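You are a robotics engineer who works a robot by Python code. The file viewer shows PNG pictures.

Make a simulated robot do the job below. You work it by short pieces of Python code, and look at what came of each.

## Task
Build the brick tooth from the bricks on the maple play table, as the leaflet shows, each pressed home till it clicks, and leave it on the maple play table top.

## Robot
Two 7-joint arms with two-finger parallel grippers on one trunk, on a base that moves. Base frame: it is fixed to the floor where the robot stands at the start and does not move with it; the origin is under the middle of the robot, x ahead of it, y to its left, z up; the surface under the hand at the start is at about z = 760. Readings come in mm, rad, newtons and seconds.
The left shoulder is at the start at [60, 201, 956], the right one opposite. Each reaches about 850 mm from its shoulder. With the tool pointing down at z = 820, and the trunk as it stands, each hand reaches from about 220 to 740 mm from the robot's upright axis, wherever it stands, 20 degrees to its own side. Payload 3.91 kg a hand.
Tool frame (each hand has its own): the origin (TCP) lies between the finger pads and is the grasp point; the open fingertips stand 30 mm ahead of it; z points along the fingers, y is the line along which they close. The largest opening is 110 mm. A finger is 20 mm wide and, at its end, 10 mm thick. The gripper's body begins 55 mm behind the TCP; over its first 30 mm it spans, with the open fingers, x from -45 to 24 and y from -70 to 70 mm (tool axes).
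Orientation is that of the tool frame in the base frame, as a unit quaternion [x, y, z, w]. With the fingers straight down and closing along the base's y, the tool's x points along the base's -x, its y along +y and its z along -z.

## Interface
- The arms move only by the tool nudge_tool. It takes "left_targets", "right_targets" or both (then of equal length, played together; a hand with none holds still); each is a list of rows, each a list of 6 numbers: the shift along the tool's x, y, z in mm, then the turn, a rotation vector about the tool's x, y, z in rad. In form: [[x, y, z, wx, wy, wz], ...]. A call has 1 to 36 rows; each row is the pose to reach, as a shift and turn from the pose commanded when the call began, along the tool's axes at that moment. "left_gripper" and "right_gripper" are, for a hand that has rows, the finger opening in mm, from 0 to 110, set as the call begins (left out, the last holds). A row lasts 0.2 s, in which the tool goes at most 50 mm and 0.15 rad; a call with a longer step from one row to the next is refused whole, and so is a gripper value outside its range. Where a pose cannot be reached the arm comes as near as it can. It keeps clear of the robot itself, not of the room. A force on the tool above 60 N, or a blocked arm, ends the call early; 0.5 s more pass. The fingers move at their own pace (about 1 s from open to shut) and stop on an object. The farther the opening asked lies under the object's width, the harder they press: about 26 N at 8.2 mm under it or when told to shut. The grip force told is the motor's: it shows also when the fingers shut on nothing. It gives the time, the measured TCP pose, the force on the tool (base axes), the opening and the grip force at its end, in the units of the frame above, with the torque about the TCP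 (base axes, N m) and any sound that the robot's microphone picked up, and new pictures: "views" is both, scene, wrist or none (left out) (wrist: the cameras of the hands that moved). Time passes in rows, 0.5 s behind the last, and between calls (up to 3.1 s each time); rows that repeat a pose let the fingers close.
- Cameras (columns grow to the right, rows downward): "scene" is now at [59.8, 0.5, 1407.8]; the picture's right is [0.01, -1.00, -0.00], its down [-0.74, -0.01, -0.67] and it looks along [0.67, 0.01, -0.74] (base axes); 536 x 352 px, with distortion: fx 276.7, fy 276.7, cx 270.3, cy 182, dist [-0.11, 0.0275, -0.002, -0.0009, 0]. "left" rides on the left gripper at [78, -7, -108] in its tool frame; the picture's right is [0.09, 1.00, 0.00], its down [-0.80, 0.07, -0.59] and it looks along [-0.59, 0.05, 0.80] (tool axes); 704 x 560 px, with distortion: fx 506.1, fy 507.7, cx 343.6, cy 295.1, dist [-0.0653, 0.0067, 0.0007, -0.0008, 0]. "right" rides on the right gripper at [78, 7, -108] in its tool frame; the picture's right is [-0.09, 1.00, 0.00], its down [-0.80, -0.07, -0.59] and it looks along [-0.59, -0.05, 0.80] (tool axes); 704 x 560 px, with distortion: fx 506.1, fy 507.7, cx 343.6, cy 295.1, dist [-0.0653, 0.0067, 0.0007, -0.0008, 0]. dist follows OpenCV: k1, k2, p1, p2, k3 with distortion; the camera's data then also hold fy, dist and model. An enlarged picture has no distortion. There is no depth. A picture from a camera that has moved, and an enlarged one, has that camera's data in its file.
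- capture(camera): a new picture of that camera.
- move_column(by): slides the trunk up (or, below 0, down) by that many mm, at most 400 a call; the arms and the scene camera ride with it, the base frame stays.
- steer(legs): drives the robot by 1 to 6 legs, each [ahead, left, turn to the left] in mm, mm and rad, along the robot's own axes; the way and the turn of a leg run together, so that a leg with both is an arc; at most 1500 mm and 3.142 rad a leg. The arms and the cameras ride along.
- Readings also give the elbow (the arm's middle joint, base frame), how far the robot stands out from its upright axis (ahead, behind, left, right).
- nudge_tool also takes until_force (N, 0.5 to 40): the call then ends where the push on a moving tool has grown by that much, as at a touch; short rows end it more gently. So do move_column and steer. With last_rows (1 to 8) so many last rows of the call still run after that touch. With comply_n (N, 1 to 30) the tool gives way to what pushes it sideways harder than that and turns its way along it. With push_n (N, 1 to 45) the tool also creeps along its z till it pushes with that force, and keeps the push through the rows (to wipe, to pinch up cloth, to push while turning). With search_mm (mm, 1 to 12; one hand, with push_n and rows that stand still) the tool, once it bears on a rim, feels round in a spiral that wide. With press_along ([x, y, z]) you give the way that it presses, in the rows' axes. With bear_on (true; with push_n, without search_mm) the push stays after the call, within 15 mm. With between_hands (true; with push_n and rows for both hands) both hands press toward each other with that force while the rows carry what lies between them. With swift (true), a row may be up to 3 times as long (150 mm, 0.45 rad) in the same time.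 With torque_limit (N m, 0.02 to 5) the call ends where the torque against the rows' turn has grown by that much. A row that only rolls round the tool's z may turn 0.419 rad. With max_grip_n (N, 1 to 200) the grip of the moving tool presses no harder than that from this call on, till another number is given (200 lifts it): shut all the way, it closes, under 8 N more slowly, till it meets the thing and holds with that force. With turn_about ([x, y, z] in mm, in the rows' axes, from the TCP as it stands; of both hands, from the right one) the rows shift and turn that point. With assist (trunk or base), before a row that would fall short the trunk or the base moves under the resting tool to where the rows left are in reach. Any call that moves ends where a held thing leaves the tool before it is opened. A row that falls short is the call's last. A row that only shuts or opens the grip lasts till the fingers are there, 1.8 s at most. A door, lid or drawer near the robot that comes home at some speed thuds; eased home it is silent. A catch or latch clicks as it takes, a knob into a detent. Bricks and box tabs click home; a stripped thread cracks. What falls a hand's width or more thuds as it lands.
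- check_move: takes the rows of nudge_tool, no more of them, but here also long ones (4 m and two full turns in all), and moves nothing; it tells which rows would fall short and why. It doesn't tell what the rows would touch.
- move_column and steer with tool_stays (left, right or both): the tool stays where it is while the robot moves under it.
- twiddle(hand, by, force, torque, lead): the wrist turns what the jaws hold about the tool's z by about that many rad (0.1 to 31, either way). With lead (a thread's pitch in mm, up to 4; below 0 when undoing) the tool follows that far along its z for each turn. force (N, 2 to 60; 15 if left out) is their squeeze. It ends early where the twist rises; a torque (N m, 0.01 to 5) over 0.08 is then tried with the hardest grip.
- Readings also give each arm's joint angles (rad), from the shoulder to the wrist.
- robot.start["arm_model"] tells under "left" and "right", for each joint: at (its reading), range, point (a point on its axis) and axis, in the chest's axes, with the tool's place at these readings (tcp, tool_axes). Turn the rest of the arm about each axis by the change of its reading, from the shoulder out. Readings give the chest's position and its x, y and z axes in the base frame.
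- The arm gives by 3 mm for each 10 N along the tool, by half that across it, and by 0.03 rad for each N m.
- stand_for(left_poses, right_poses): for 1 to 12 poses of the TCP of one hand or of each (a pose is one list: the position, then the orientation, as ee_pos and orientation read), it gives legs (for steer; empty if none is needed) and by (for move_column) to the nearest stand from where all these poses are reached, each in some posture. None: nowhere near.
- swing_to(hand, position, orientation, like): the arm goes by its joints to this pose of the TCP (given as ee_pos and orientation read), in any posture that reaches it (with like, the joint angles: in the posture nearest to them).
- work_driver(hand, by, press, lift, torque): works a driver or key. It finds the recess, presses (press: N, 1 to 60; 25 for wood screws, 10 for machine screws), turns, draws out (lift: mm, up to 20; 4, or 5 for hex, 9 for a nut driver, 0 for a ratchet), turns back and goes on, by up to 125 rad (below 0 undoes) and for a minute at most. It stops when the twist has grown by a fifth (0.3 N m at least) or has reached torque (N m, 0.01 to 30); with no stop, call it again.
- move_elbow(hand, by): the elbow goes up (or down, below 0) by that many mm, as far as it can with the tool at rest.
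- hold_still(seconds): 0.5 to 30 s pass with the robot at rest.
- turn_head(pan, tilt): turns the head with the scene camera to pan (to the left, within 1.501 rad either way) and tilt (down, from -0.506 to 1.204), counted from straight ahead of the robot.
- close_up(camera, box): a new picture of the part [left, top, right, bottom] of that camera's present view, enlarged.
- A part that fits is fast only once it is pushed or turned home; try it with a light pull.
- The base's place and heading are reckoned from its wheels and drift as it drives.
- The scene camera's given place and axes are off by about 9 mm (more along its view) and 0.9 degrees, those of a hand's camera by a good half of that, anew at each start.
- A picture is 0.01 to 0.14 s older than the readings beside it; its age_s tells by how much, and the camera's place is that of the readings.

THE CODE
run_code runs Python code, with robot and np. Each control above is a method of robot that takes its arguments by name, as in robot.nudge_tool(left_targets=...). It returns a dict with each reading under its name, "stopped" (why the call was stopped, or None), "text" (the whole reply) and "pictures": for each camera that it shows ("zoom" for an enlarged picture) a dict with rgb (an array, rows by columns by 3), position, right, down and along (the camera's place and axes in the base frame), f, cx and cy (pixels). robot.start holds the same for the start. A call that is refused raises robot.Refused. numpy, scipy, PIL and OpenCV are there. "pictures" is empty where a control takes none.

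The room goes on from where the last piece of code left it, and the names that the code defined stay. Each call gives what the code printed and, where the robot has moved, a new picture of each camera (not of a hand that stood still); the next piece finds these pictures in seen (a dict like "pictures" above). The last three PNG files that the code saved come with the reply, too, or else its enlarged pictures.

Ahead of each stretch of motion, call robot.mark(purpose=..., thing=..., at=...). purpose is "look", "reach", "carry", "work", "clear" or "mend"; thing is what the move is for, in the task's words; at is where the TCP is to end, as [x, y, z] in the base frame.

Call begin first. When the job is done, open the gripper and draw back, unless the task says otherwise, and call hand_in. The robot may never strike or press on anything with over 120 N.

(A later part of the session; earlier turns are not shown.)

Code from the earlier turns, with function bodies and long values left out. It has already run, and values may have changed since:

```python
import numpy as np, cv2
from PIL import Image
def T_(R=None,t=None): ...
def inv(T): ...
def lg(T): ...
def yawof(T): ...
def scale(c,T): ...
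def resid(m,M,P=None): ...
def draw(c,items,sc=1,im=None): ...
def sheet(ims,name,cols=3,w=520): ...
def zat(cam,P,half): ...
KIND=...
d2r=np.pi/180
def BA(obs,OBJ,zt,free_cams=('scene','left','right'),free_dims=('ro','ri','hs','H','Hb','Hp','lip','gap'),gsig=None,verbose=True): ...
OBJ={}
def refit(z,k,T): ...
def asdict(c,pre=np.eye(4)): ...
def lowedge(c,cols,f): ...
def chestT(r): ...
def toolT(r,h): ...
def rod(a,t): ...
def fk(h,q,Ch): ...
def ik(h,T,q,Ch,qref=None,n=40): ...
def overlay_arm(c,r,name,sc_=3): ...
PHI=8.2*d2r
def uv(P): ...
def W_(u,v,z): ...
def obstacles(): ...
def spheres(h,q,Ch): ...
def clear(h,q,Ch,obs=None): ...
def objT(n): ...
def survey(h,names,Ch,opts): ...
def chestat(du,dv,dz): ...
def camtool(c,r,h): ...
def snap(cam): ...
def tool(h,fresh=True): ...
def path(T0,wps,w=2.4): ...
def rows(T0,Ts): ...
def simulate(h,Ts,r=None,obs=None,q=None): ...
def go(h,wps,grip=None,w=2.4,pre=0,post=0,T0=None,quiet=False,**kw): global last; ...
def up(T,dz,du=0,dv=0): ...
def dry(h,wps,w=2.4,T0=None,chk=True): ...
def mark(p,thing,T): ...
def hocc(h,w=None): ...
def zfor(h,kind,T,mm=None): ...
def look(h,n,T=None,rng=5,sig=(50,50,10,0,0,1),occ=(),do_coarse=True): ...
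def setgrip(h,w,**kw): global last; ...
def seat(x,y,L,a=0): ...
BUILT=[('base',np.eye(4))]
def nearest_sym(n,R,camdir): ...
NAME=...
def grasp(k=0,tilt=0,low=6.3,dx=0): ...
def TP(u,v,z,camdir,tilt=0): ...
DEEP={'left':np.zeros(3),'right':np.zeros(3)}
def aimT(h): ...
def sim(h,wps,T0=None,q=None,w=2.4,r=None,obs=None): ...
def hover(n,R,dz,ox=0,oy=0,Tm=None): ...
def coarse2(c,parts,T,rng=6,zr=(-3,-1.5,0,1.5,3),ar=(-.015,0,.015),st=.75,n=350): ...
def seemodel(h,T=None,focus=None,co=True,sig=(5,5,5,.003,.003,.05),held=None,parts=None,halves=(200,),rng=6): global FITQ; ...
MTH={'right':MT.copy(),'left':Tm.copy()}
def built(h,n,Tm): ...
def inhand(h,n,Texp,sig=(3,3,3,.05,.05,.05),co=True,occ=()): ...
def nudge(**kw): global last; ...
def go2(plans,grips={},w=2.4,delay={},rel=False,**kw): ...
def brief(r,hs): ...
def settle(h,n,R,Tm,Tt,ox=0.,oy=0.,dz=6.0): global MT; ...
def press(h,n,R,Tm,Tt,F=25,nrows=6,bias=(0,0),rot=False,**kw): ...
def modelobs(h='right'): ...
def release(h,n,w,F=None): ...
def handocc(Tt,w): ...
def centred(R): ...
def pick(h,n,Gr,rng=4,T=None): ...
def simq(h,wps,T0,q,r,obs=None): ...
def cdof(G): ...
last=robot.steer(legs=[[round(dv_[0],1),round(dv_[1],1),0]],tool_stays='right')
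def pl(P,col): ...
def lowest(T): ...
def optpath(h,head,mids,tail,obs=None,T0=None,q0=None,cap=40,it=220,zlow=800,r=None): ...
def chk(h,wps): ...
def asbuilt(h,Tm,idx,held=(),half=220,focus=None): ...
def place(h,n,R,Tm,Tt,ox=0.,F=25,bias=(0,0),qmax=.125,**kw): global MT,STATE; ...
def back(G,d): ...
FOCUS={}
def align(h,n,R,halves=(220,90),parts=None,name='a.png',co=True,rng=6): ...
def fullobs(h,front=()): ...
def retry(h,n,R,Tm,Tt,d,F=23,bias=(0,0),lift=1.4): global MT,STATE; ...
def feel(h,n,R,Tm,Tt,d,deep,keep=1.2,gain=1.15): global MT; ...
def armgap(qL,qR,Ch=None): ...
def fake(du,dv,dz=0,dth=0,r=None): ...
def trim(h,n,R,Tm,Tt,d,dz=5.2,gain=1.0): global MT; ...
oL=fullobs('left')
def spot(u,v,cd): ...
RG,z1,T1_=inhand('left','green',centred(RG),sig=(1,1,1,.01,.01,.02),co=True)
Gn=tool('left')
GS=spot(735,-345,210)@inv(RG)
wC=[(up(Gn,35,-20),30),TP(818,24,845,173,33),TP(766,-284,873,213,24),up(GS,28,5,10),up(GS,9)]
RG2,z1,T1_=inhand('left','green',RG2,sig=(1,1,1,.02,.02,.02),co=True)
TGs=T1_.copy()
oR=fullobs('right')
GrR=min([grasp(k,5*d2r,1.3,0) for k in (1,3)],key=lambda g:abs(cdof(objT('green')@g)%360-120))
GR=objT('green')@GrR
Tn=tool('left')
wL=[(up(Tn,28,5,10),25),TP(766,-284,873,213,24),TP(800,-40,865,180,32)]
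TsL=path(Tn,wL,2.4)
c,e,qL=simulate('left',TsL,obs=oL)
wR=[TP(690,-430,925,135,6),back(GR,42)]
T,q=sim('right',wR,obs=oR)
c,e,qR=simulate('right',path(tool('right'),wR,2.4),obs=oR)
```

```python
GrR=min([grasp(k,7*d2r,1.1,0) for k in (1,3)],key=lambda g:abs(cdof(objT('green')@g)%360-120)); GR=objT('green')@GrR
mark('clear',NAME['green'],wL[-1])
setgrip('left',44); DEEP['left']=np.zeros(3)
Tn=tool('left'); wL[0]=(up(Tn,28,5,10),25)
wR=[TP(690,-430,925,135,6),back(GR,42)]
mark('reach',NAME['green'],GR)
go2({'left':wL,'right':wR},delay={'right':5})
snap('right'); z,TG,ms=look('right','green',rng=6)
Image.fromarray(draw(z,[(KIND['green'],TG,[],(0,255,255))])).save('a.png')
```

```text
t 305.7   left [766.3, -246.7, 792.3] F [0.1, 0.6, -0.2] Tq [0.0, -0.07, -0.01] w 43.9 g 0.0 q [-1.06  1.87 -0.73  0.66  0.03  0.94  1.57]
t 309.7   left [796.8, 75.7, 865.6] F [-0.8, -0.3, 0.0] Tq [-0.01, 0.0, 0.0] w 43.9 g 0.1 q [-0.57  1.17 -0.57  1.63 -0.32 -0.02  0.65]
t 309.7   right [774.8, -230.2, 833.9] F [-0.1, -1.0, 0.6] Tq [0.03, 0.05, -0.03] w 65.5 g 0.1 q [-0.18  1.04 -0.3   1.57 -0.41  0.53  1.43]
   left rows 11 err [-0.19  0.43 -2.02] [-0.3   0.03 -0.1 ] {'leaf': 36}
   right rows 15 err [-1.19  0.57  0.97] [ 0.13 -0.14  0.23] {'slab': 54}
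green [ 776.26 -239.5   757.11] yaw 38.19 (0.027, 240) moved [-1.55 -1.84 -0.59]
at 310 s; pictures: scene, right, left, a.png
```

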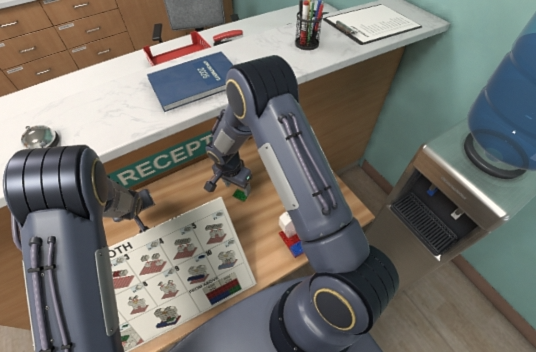

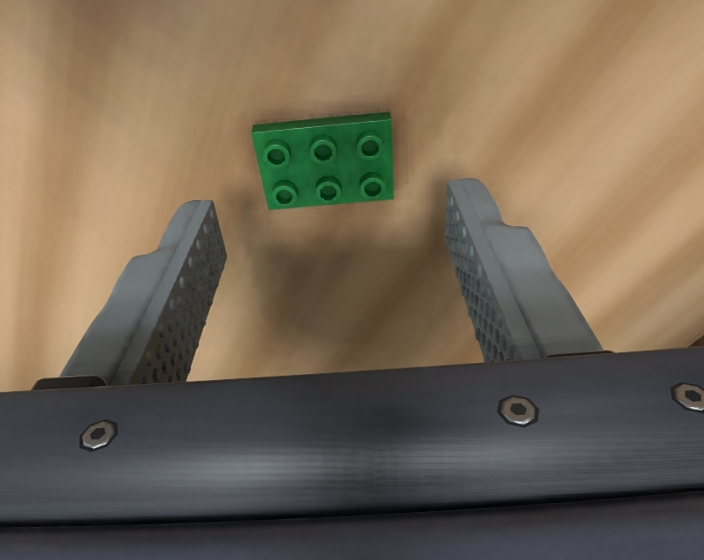

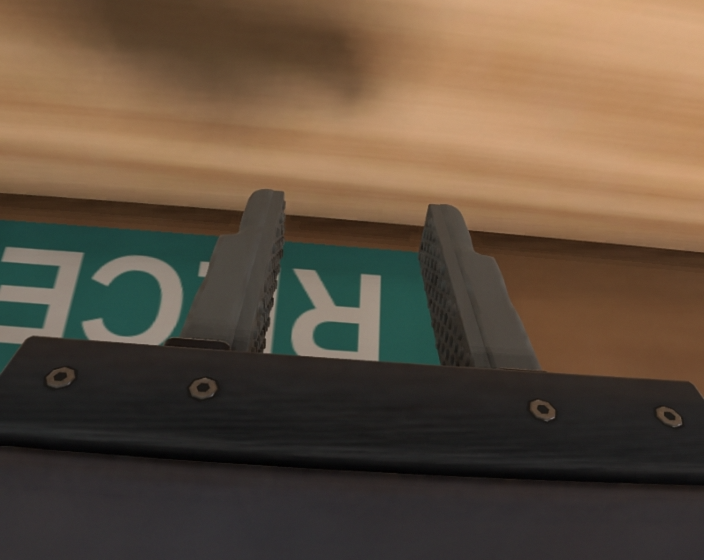

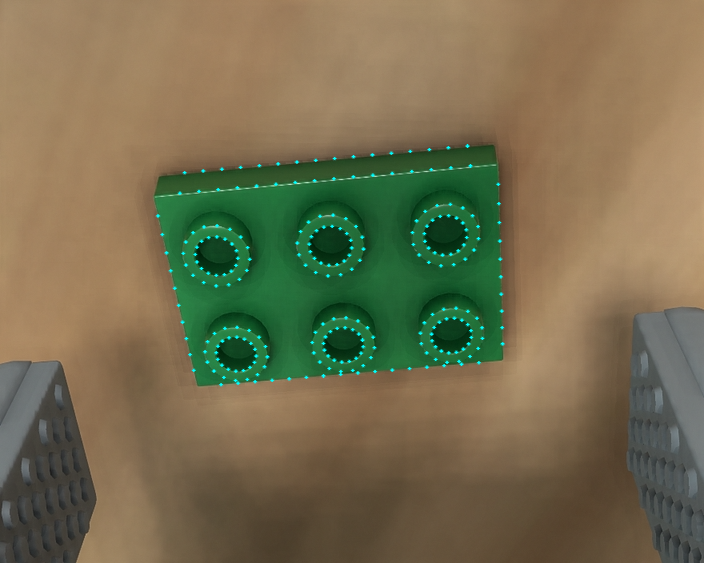

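```python
GR=TG@GrR; mark('reach',NAME['green'],GR)
go2({'right':[(GR,25)]},w=2,rel=True)
RGr,z0,T0_=inhand('right','green',inv(GrR),sig=(3,3,3,.005,.005,.05))
dd=lg(GrR@RGr); print(np.round(dd,3))
if np.abs(dd[:2]).max()<2.5 and -0.8<dd[2]<0.7 and abs(dd[5])<.03:
    setgrip('right',0)
    RGr,z0,T0_=inhand('right','green',centred(RGr),sig=(1,1,1,.01,.01,.02),co=True); print(np.round(lg(GrR@RGr),3))
Image.fromarray(draw(z0,[(KIND['green'],T0_,[],(0,255,255))])).save('a.png')
```

```text
t 311.0   right [774.4, -234.8, 793.0] F [0.1, -0.2, -0.8] Tq [-0.04, 0.0, -0.05] w 65.5 g 0.1 q [-0.13  1.14 -0.3   1.53 -0.41  0.46  1.42]
   right rows 4 err [ 1.23  0.93 -1.92] [-0.22  0.28  0.04] {}
in hand green off [-0.45 -1.16 -0.9 ] [-0.35  0.13 -0.08] (0.036, 249)
[-0.45 -1.16 -0.9  -0.01  0.   -0.  ]
at 311 s; pictures: scene, right, a.png
```

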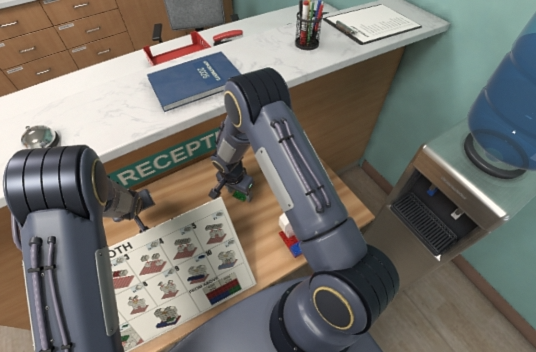

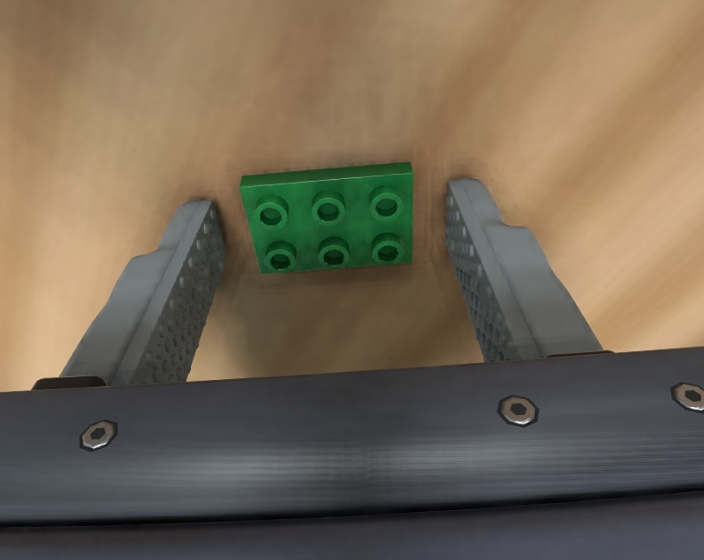

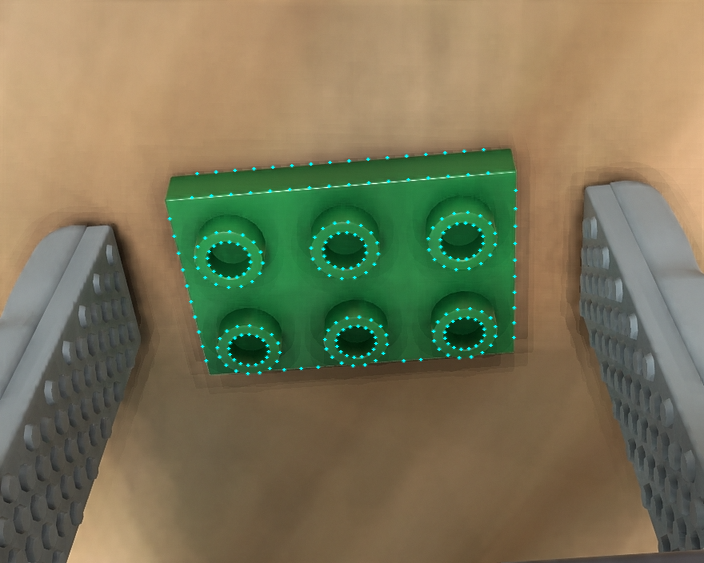

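```python
Tn=tool('right')
nudge(right_targets=rows(Tn,[up(Tn,-0.9)]*6),right_gripper=0); brief(last,['right'])
R0=T_(None,[0,0,-0.9])@RGr
RGr,z0,T0_=inhand('right','green',centred(R0),sig=(1,1,1,.01,.01,.02),co=True); print(np.round(lg(GrR@RGr),3))
Image.fromarray(draw(z0,[(KIND['green'],T0_,[],(0,255,255))])).save('a.png')
MT=MTH['right']; RGr=nearest_sym('green',RGr,180); Gn=tool('right')
wG=[(up(Gn,40,-10),30),TP(640,-430,945,155,7),TP(540,-472,955,175,8),hover('green',RGr,105,0,-14),hover('green',RGr,40,0,-7),hover('green',RGr,13,0,-1)]
oR=fullobs('right'); sim('right',wG,obs=oR)
Ts=path(Gn,wG,2.4); c,e,qs=simulate('right',Ts,obs=oR)
for T,q in zip(Ts,qs): print(np.round(uv((T@RGr)[:3,3])),np.round(q,2))
chk('right',wG)
```

```text
t 312.9   right [775.4, -234.4, 791.7] F [0.5, 0.4, 2.1] Tq [-0.02, -0.05, -0.01] w 46.6 g 25.6 q [-0.13  1.14 -0.3   1.53 -0.41  0.46  1.42]
in hand green off [-0.16 -0.01  0.27] [-0.04  0.14 -0.12] (0.035, 229)
[-0.16 -1.06  0.26 -0.01  0.   -0.  ]
right rows 15 {'leaf': (49, 3), 'slab': (68, 1), 'm_low': (51, 14), 'm_mid': (43, 14), 'm_top': (29, 14)} ikerr 0.0 qend [ 0.14  0.7  -0.72  2.41 -0.97 -0.29  0.35] min|q6| 0.07 max dq 0.33
[ 732. -347.  764.] [-0.14  1.13 -0.3   1.54 -0.41  0.46  1.42]
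[ 727. -349.  782.] [-0.15  1.08 -0.3   1.59 -0.41  0.47  1.41]
[ 715. -358.  808.] [-0.15  0.98 -0.3   1.67 -0.44  0.48  1.35]
[ 698. -375.  834.] [-0.12  0.87 -0.28  1.76 -0.5   0.47  1.23]
[ 680. -394.  860.] [-0.07  0.75 -0.25  1.85 -0.55  0.48  1.08]
[ 662. -413.  886.] [ 0.    0.63 -0.2   1.92 -0.59  0.5   0.92]
[ 637. -432.  905.] [ 0.08  0.51 -0.16  2.   -0.62  0.51  0.74]
[ 604. -449.  915.] [ 0.18  0.4  -0.12  2.1  -0.64  0.48  0.55]
[ 564. -463.  918.] [ 0.29  0.31 -0.1   2.21 -0.66  0.43  0.35]
[ 523. -474.  917.] [ 0.4   0.22 -0.1   2.32 -0.66  0.38  0.17]
[ 484. -479.  908.] [ 0.48  0.18 -0.13  2.41 -0.69  0.31  0.07]
[ 461. -481.  886.] [ 0.48  0.24 -0.24  2.46 -0.84  0.18  0.13]
[ 459. -482.  850.] [ 0.24  0.46 -0.57  2.46 -1.06 -0.07  0.35]
[ 463. -482.  824.] [ 0.14  0.64 -0.71  2.42 -1.01 -0.24  0.36]
[ 464. -482.  814.] [ 0.14  0.7  -0.72  2.41 -0.97 -0.29  0.35]
check: every row is in reach
at 313 s; pictures: scene, right, a.png
```

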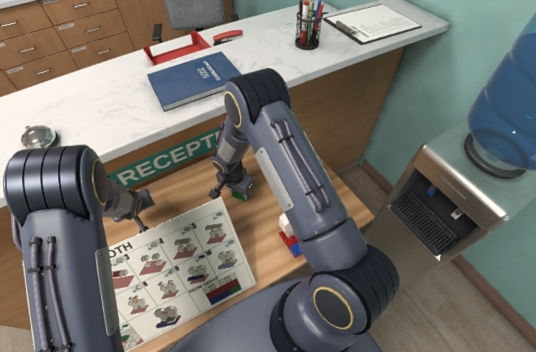

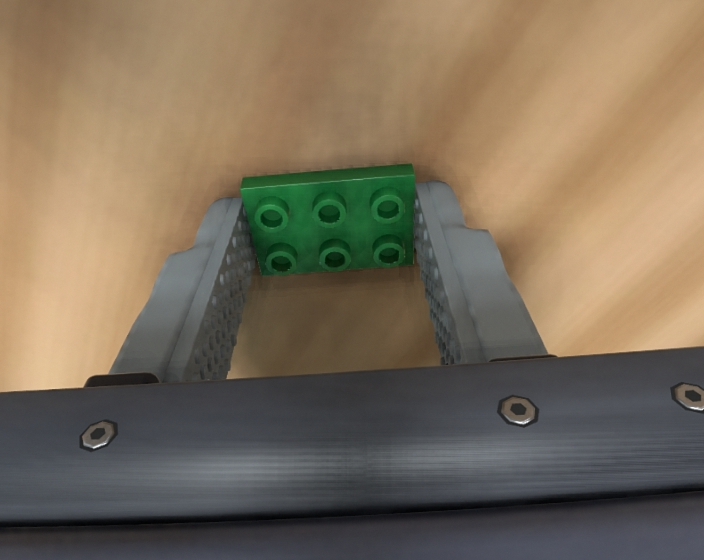

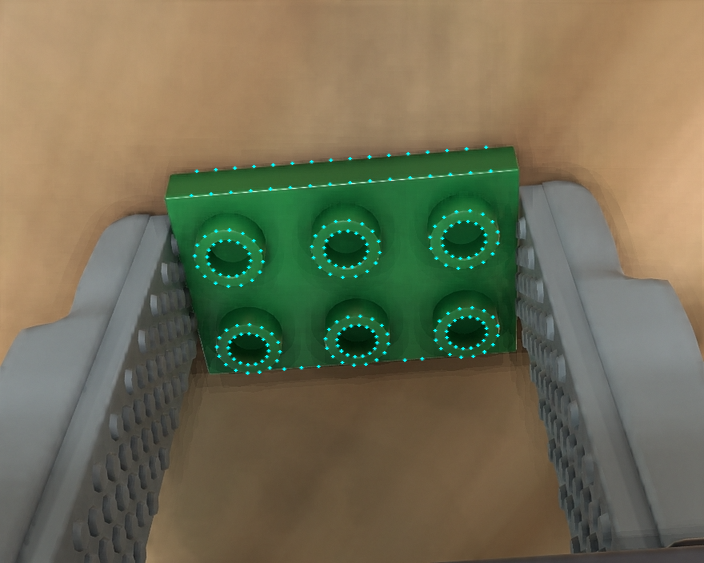

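```python
mark('carry',NAME['green'],hover('green',RGr,0))
go2({'right':wG})
FOCUS['green']=(np.array([15,-25,32.]),(300,170),None)
MT=MTH['right']
RGr,Tm,Tt,d=align('right','green',RGr,rng=7); print(FITQ)
```

```text
t 317.1   right [526.6, -411.5, 848.2] F [-0.7, -1.1, 0.2] Tq [-0.02, 0.02, 0.02] w 46.6 g 26.0 q [ 0.19  0.66 -0.65  2.4  -0.92 -0.23  0.27]
   right rows 15 err [-1.89  0.34  0.19] [-0.22  0.22 -0.11] {}
model moved [ 0.69 -0.09  1.43] [-0.11 -0.02 -0.01] (0.085, 1135)
in hand green off [-0.01  0.02 -0.01] [ 0.06 -0.01 -0.03] (0.039, 228)
brick vs seat (mm) [-1.16  0.77 11.5 ] deg [-0.04  0.21  0.11]
0.085
at 317 s; pictures: scene, right, a.png
```

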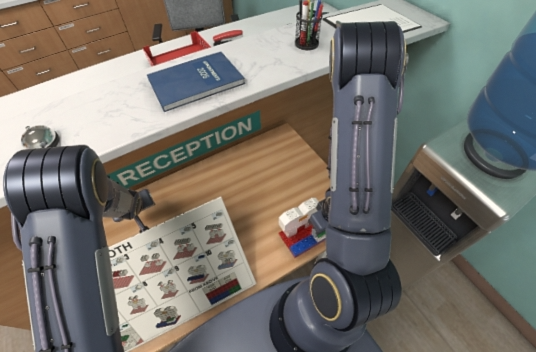

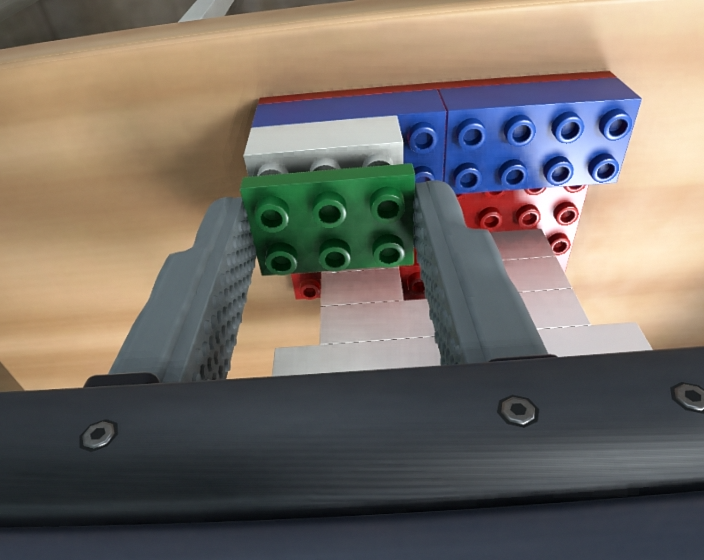

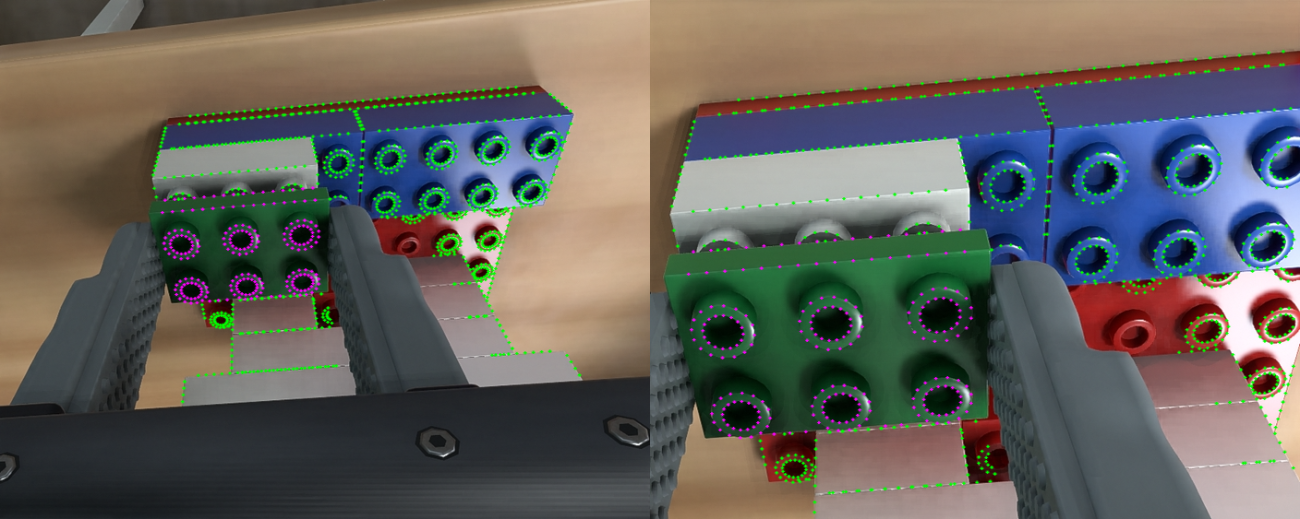

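```python
RGr,Tm,Tt,d=settle('right','green',RGr,Tm,Tt,dz=5.5); print(FITQ)
if np.abs(d[:2]).max()<0.55 and FITQ<.12:
    ok=press('right','green',RGr,Tm,Tt,F=25,bias=(d[0]/2,d[1]/2))
    MT=Tm; RGr,Tm,Tt,d=align('right','green',RGr,rng=4); print(ok)
```

```text
t 317.9   right [524.3, -413.3, 841.0] F [-0.5, -0.8, 0.2] Tq [0.02, -0.02, 0.02] w 46.6 g 26.0 q [ 0.18  0.7  -0.68  2.4  -0.89 -0.28  0.25]
model moved [0.09 0.52 1.02] [0.06 0.04 0.04] (0.082, 1080)
in hand green off [ 0.01  0.03 -0.03] [ 0.05 -0.03 -0.  ] (0.043, 229)
brick vs seat (mm) [0.09 0.3  5.2 ] deg [ 0.42 -0.02 -0.38]
0.082
t 319.3   right [525.8, -413.5, 836.2] F [-0.3, -0.8, 26.1] Tq [0.04, -0.03, 0.06] w 46.6 g 26.2 q [ 0.18  0.74 -0.68  2.4  -0.87 -0.32  0.24]
  > heard: click
model moved [ 0.35 -0.07 -0.56] [-0.02 -0.01 -0.08] (0.08, 1064)
in hand green off [ 0.01 -0.03  0.14] [-0.23  0.08 -0.04] (0.044, 213)
brick vs seat (mm) [ 0.04  0.24 -0.13] deg [ 0.49 -0.05 -0.21]
True
at 319 s; pictures: scene, right, a.png
```

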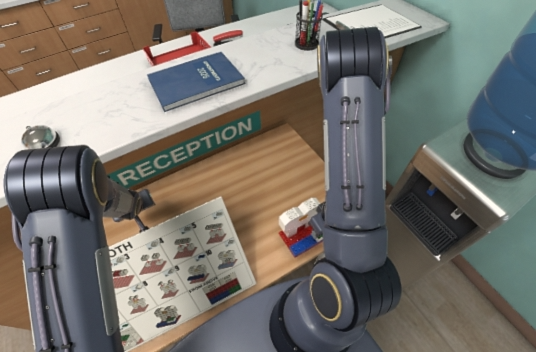

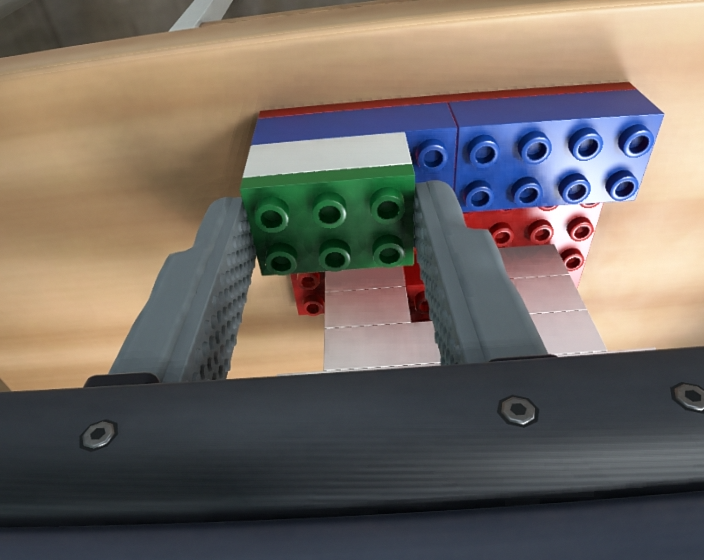

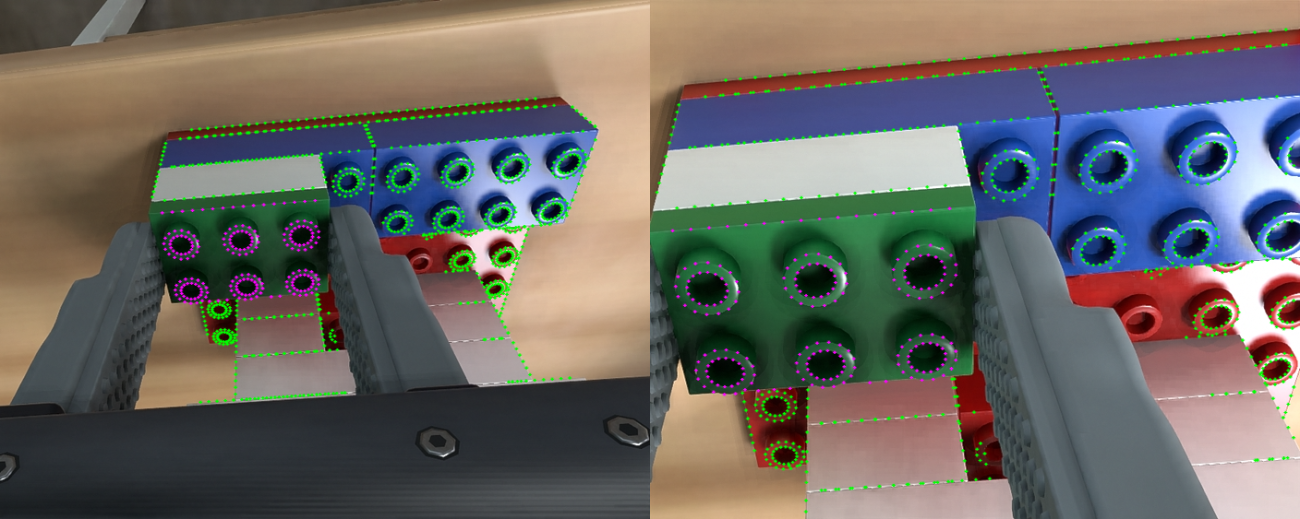

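```python
built('right','green',Tm)
release('right','green',68)
Tn=tool('right'); END=TP(560,-620,960,175,8)
wE=[(up(Tn,32,-7),30),up(Tn,115,-14,-20),END]
sim('right',wE,obs=fullobs('right'))
mark('clear','brick tooth',END)
go2({'right':wE})
r=robot.close_up(camera='scene',box=[255,185,360,270]); im=r['pictures']['zoom']['rgb']
Image.fromarray(im).resize((im.shape[1]*2,im.shape[0]*2),Image.LANCZOS).save('a.png')
```

```text
t 321.0   right [525.9, -414.0, 836.8] F [-0.2, -0.6, 0.1] Tq [0.0, 0.01, 0.01] w 67.5 g 0.0 q [ 0.19  0.73 -0.68  2.4  -0.87 -0.3   0.24]
right rows 9 {'m_low': (49, 0), 'm_mid': (38, 0), 'm_top': (24, 0)} ikerr 0.0 qend [ 1.    0.35  0.29  1.87 -0.46  0.62 -0.34] min|q6| 0.11 max dq 0.4
t 323.4   right [641.8, -531.9, 959.9] F [0.6, 0.0, 0.0] Tq [0.0, -0.01, -0.01] w 67.5 g 0.1 q [ 0.94  0.35  0.22  1.88 -0.42  0.62 -0.38]
   right rows 9 err [0.17 2.54 0.17] [-0.28  0.23 -0.27] {}
at 323 s; pictures: scene, right, a.png
```

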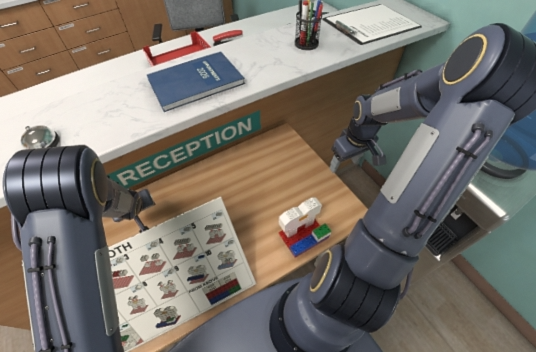

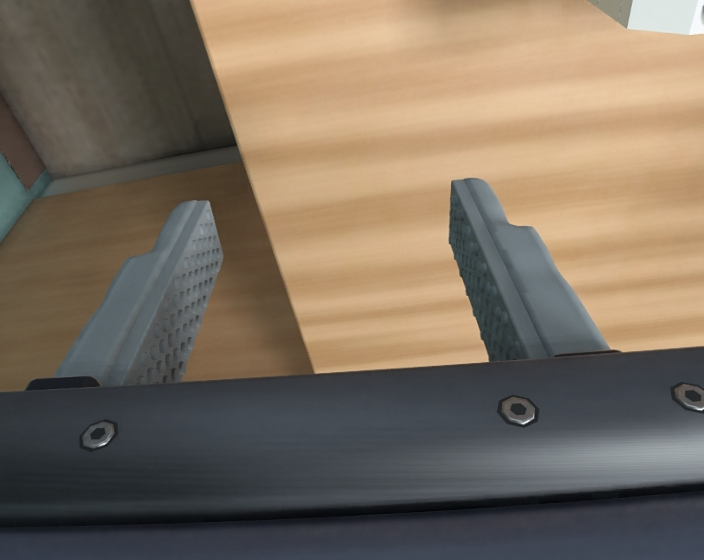

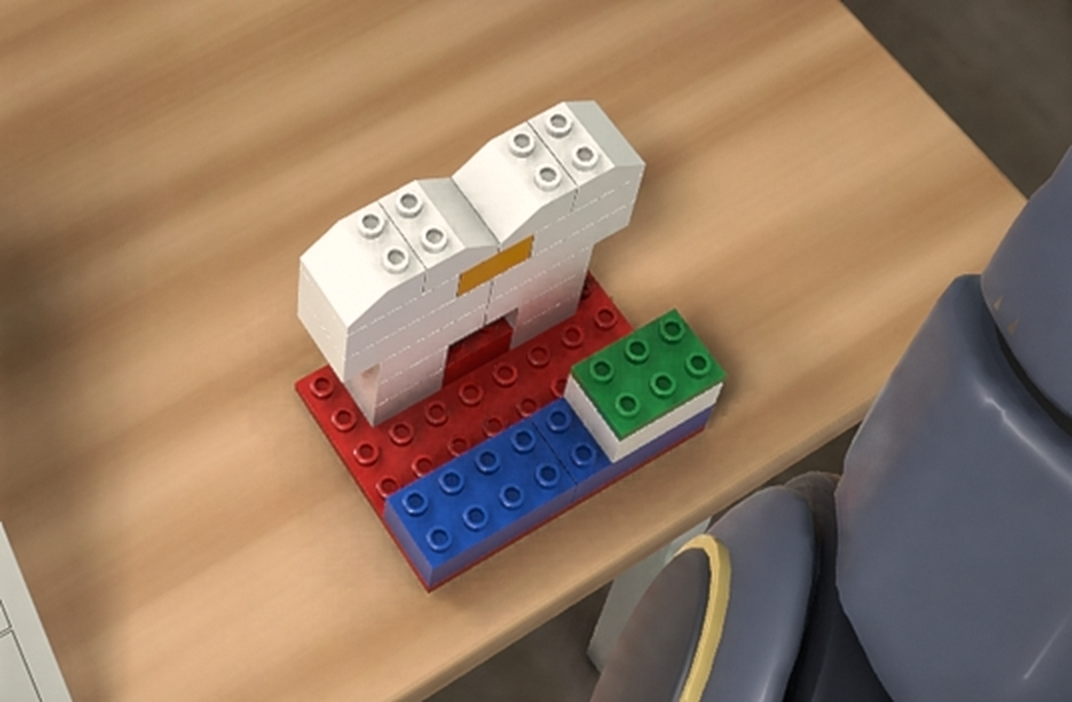

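```python
for i,b in enumerate(([135,290,205,336],[190,265,255,310],[275,192,335,260])):
    im=robot.close_up(camera='scene',box=b)['pictures']['zoom']['rgb']
    Image.fromarray(im).resize((im.shape[1]*2,im.shape[0]*2),Image.LANCZOS).save('abc'[i]+'.png')
print(last['left_gripper_width'],last['right_gripper_width'],last['left_force'],last['right_force'],len(BUILT))
```

```text
43.9 67.5 [-0.1, -0.7, 0.6] [0.6, 0.0, 0.0] 21
at 323 s; pictures: a.png, b.png, c.png
```

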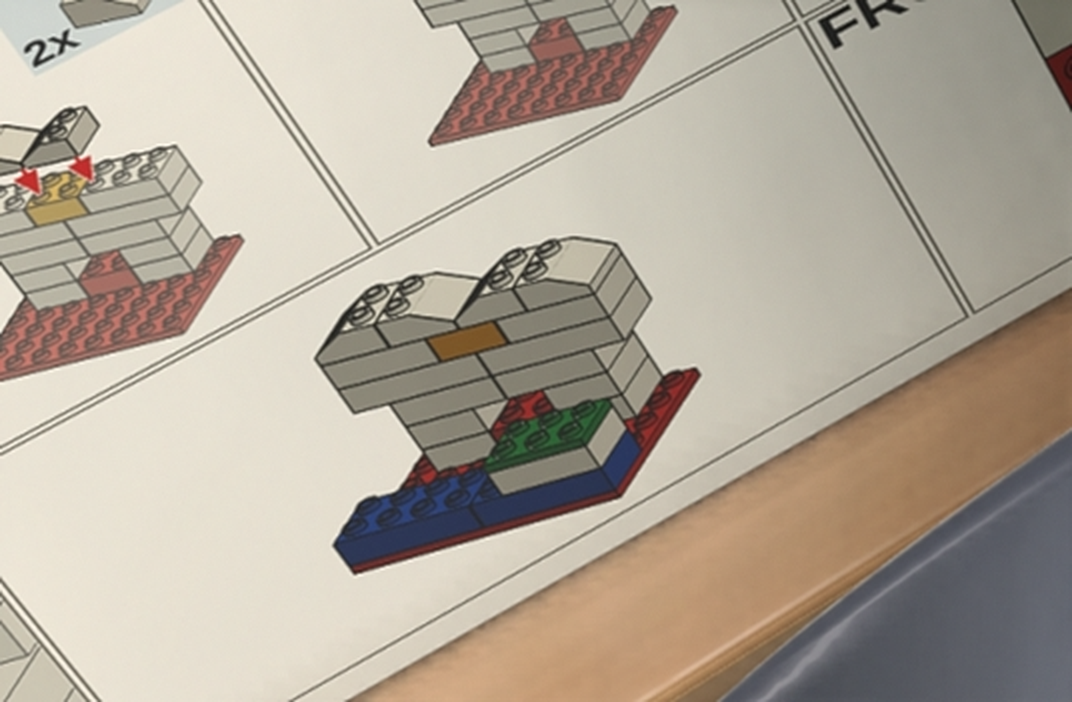

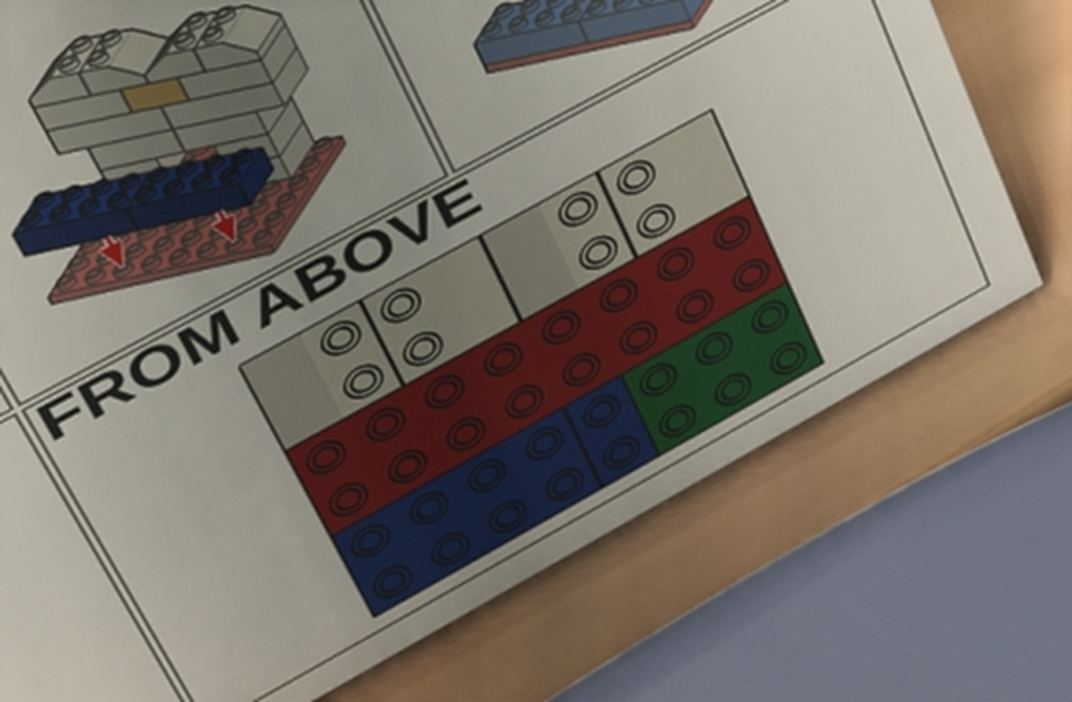

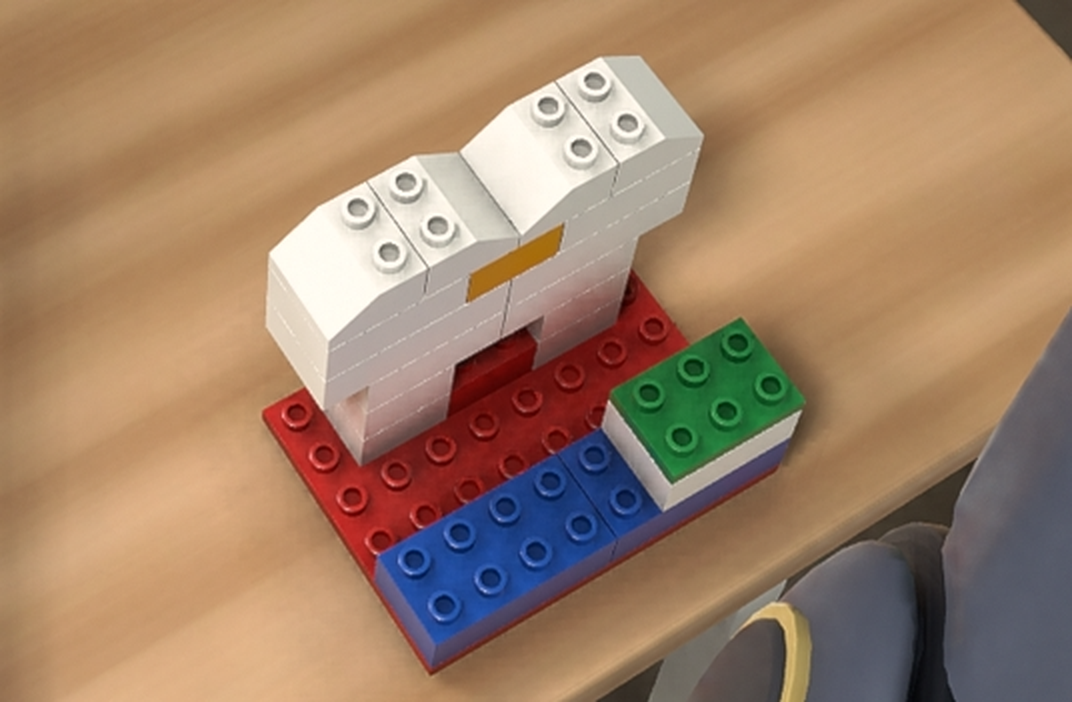

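Request:
hand_in()

```text
Handed in.
```

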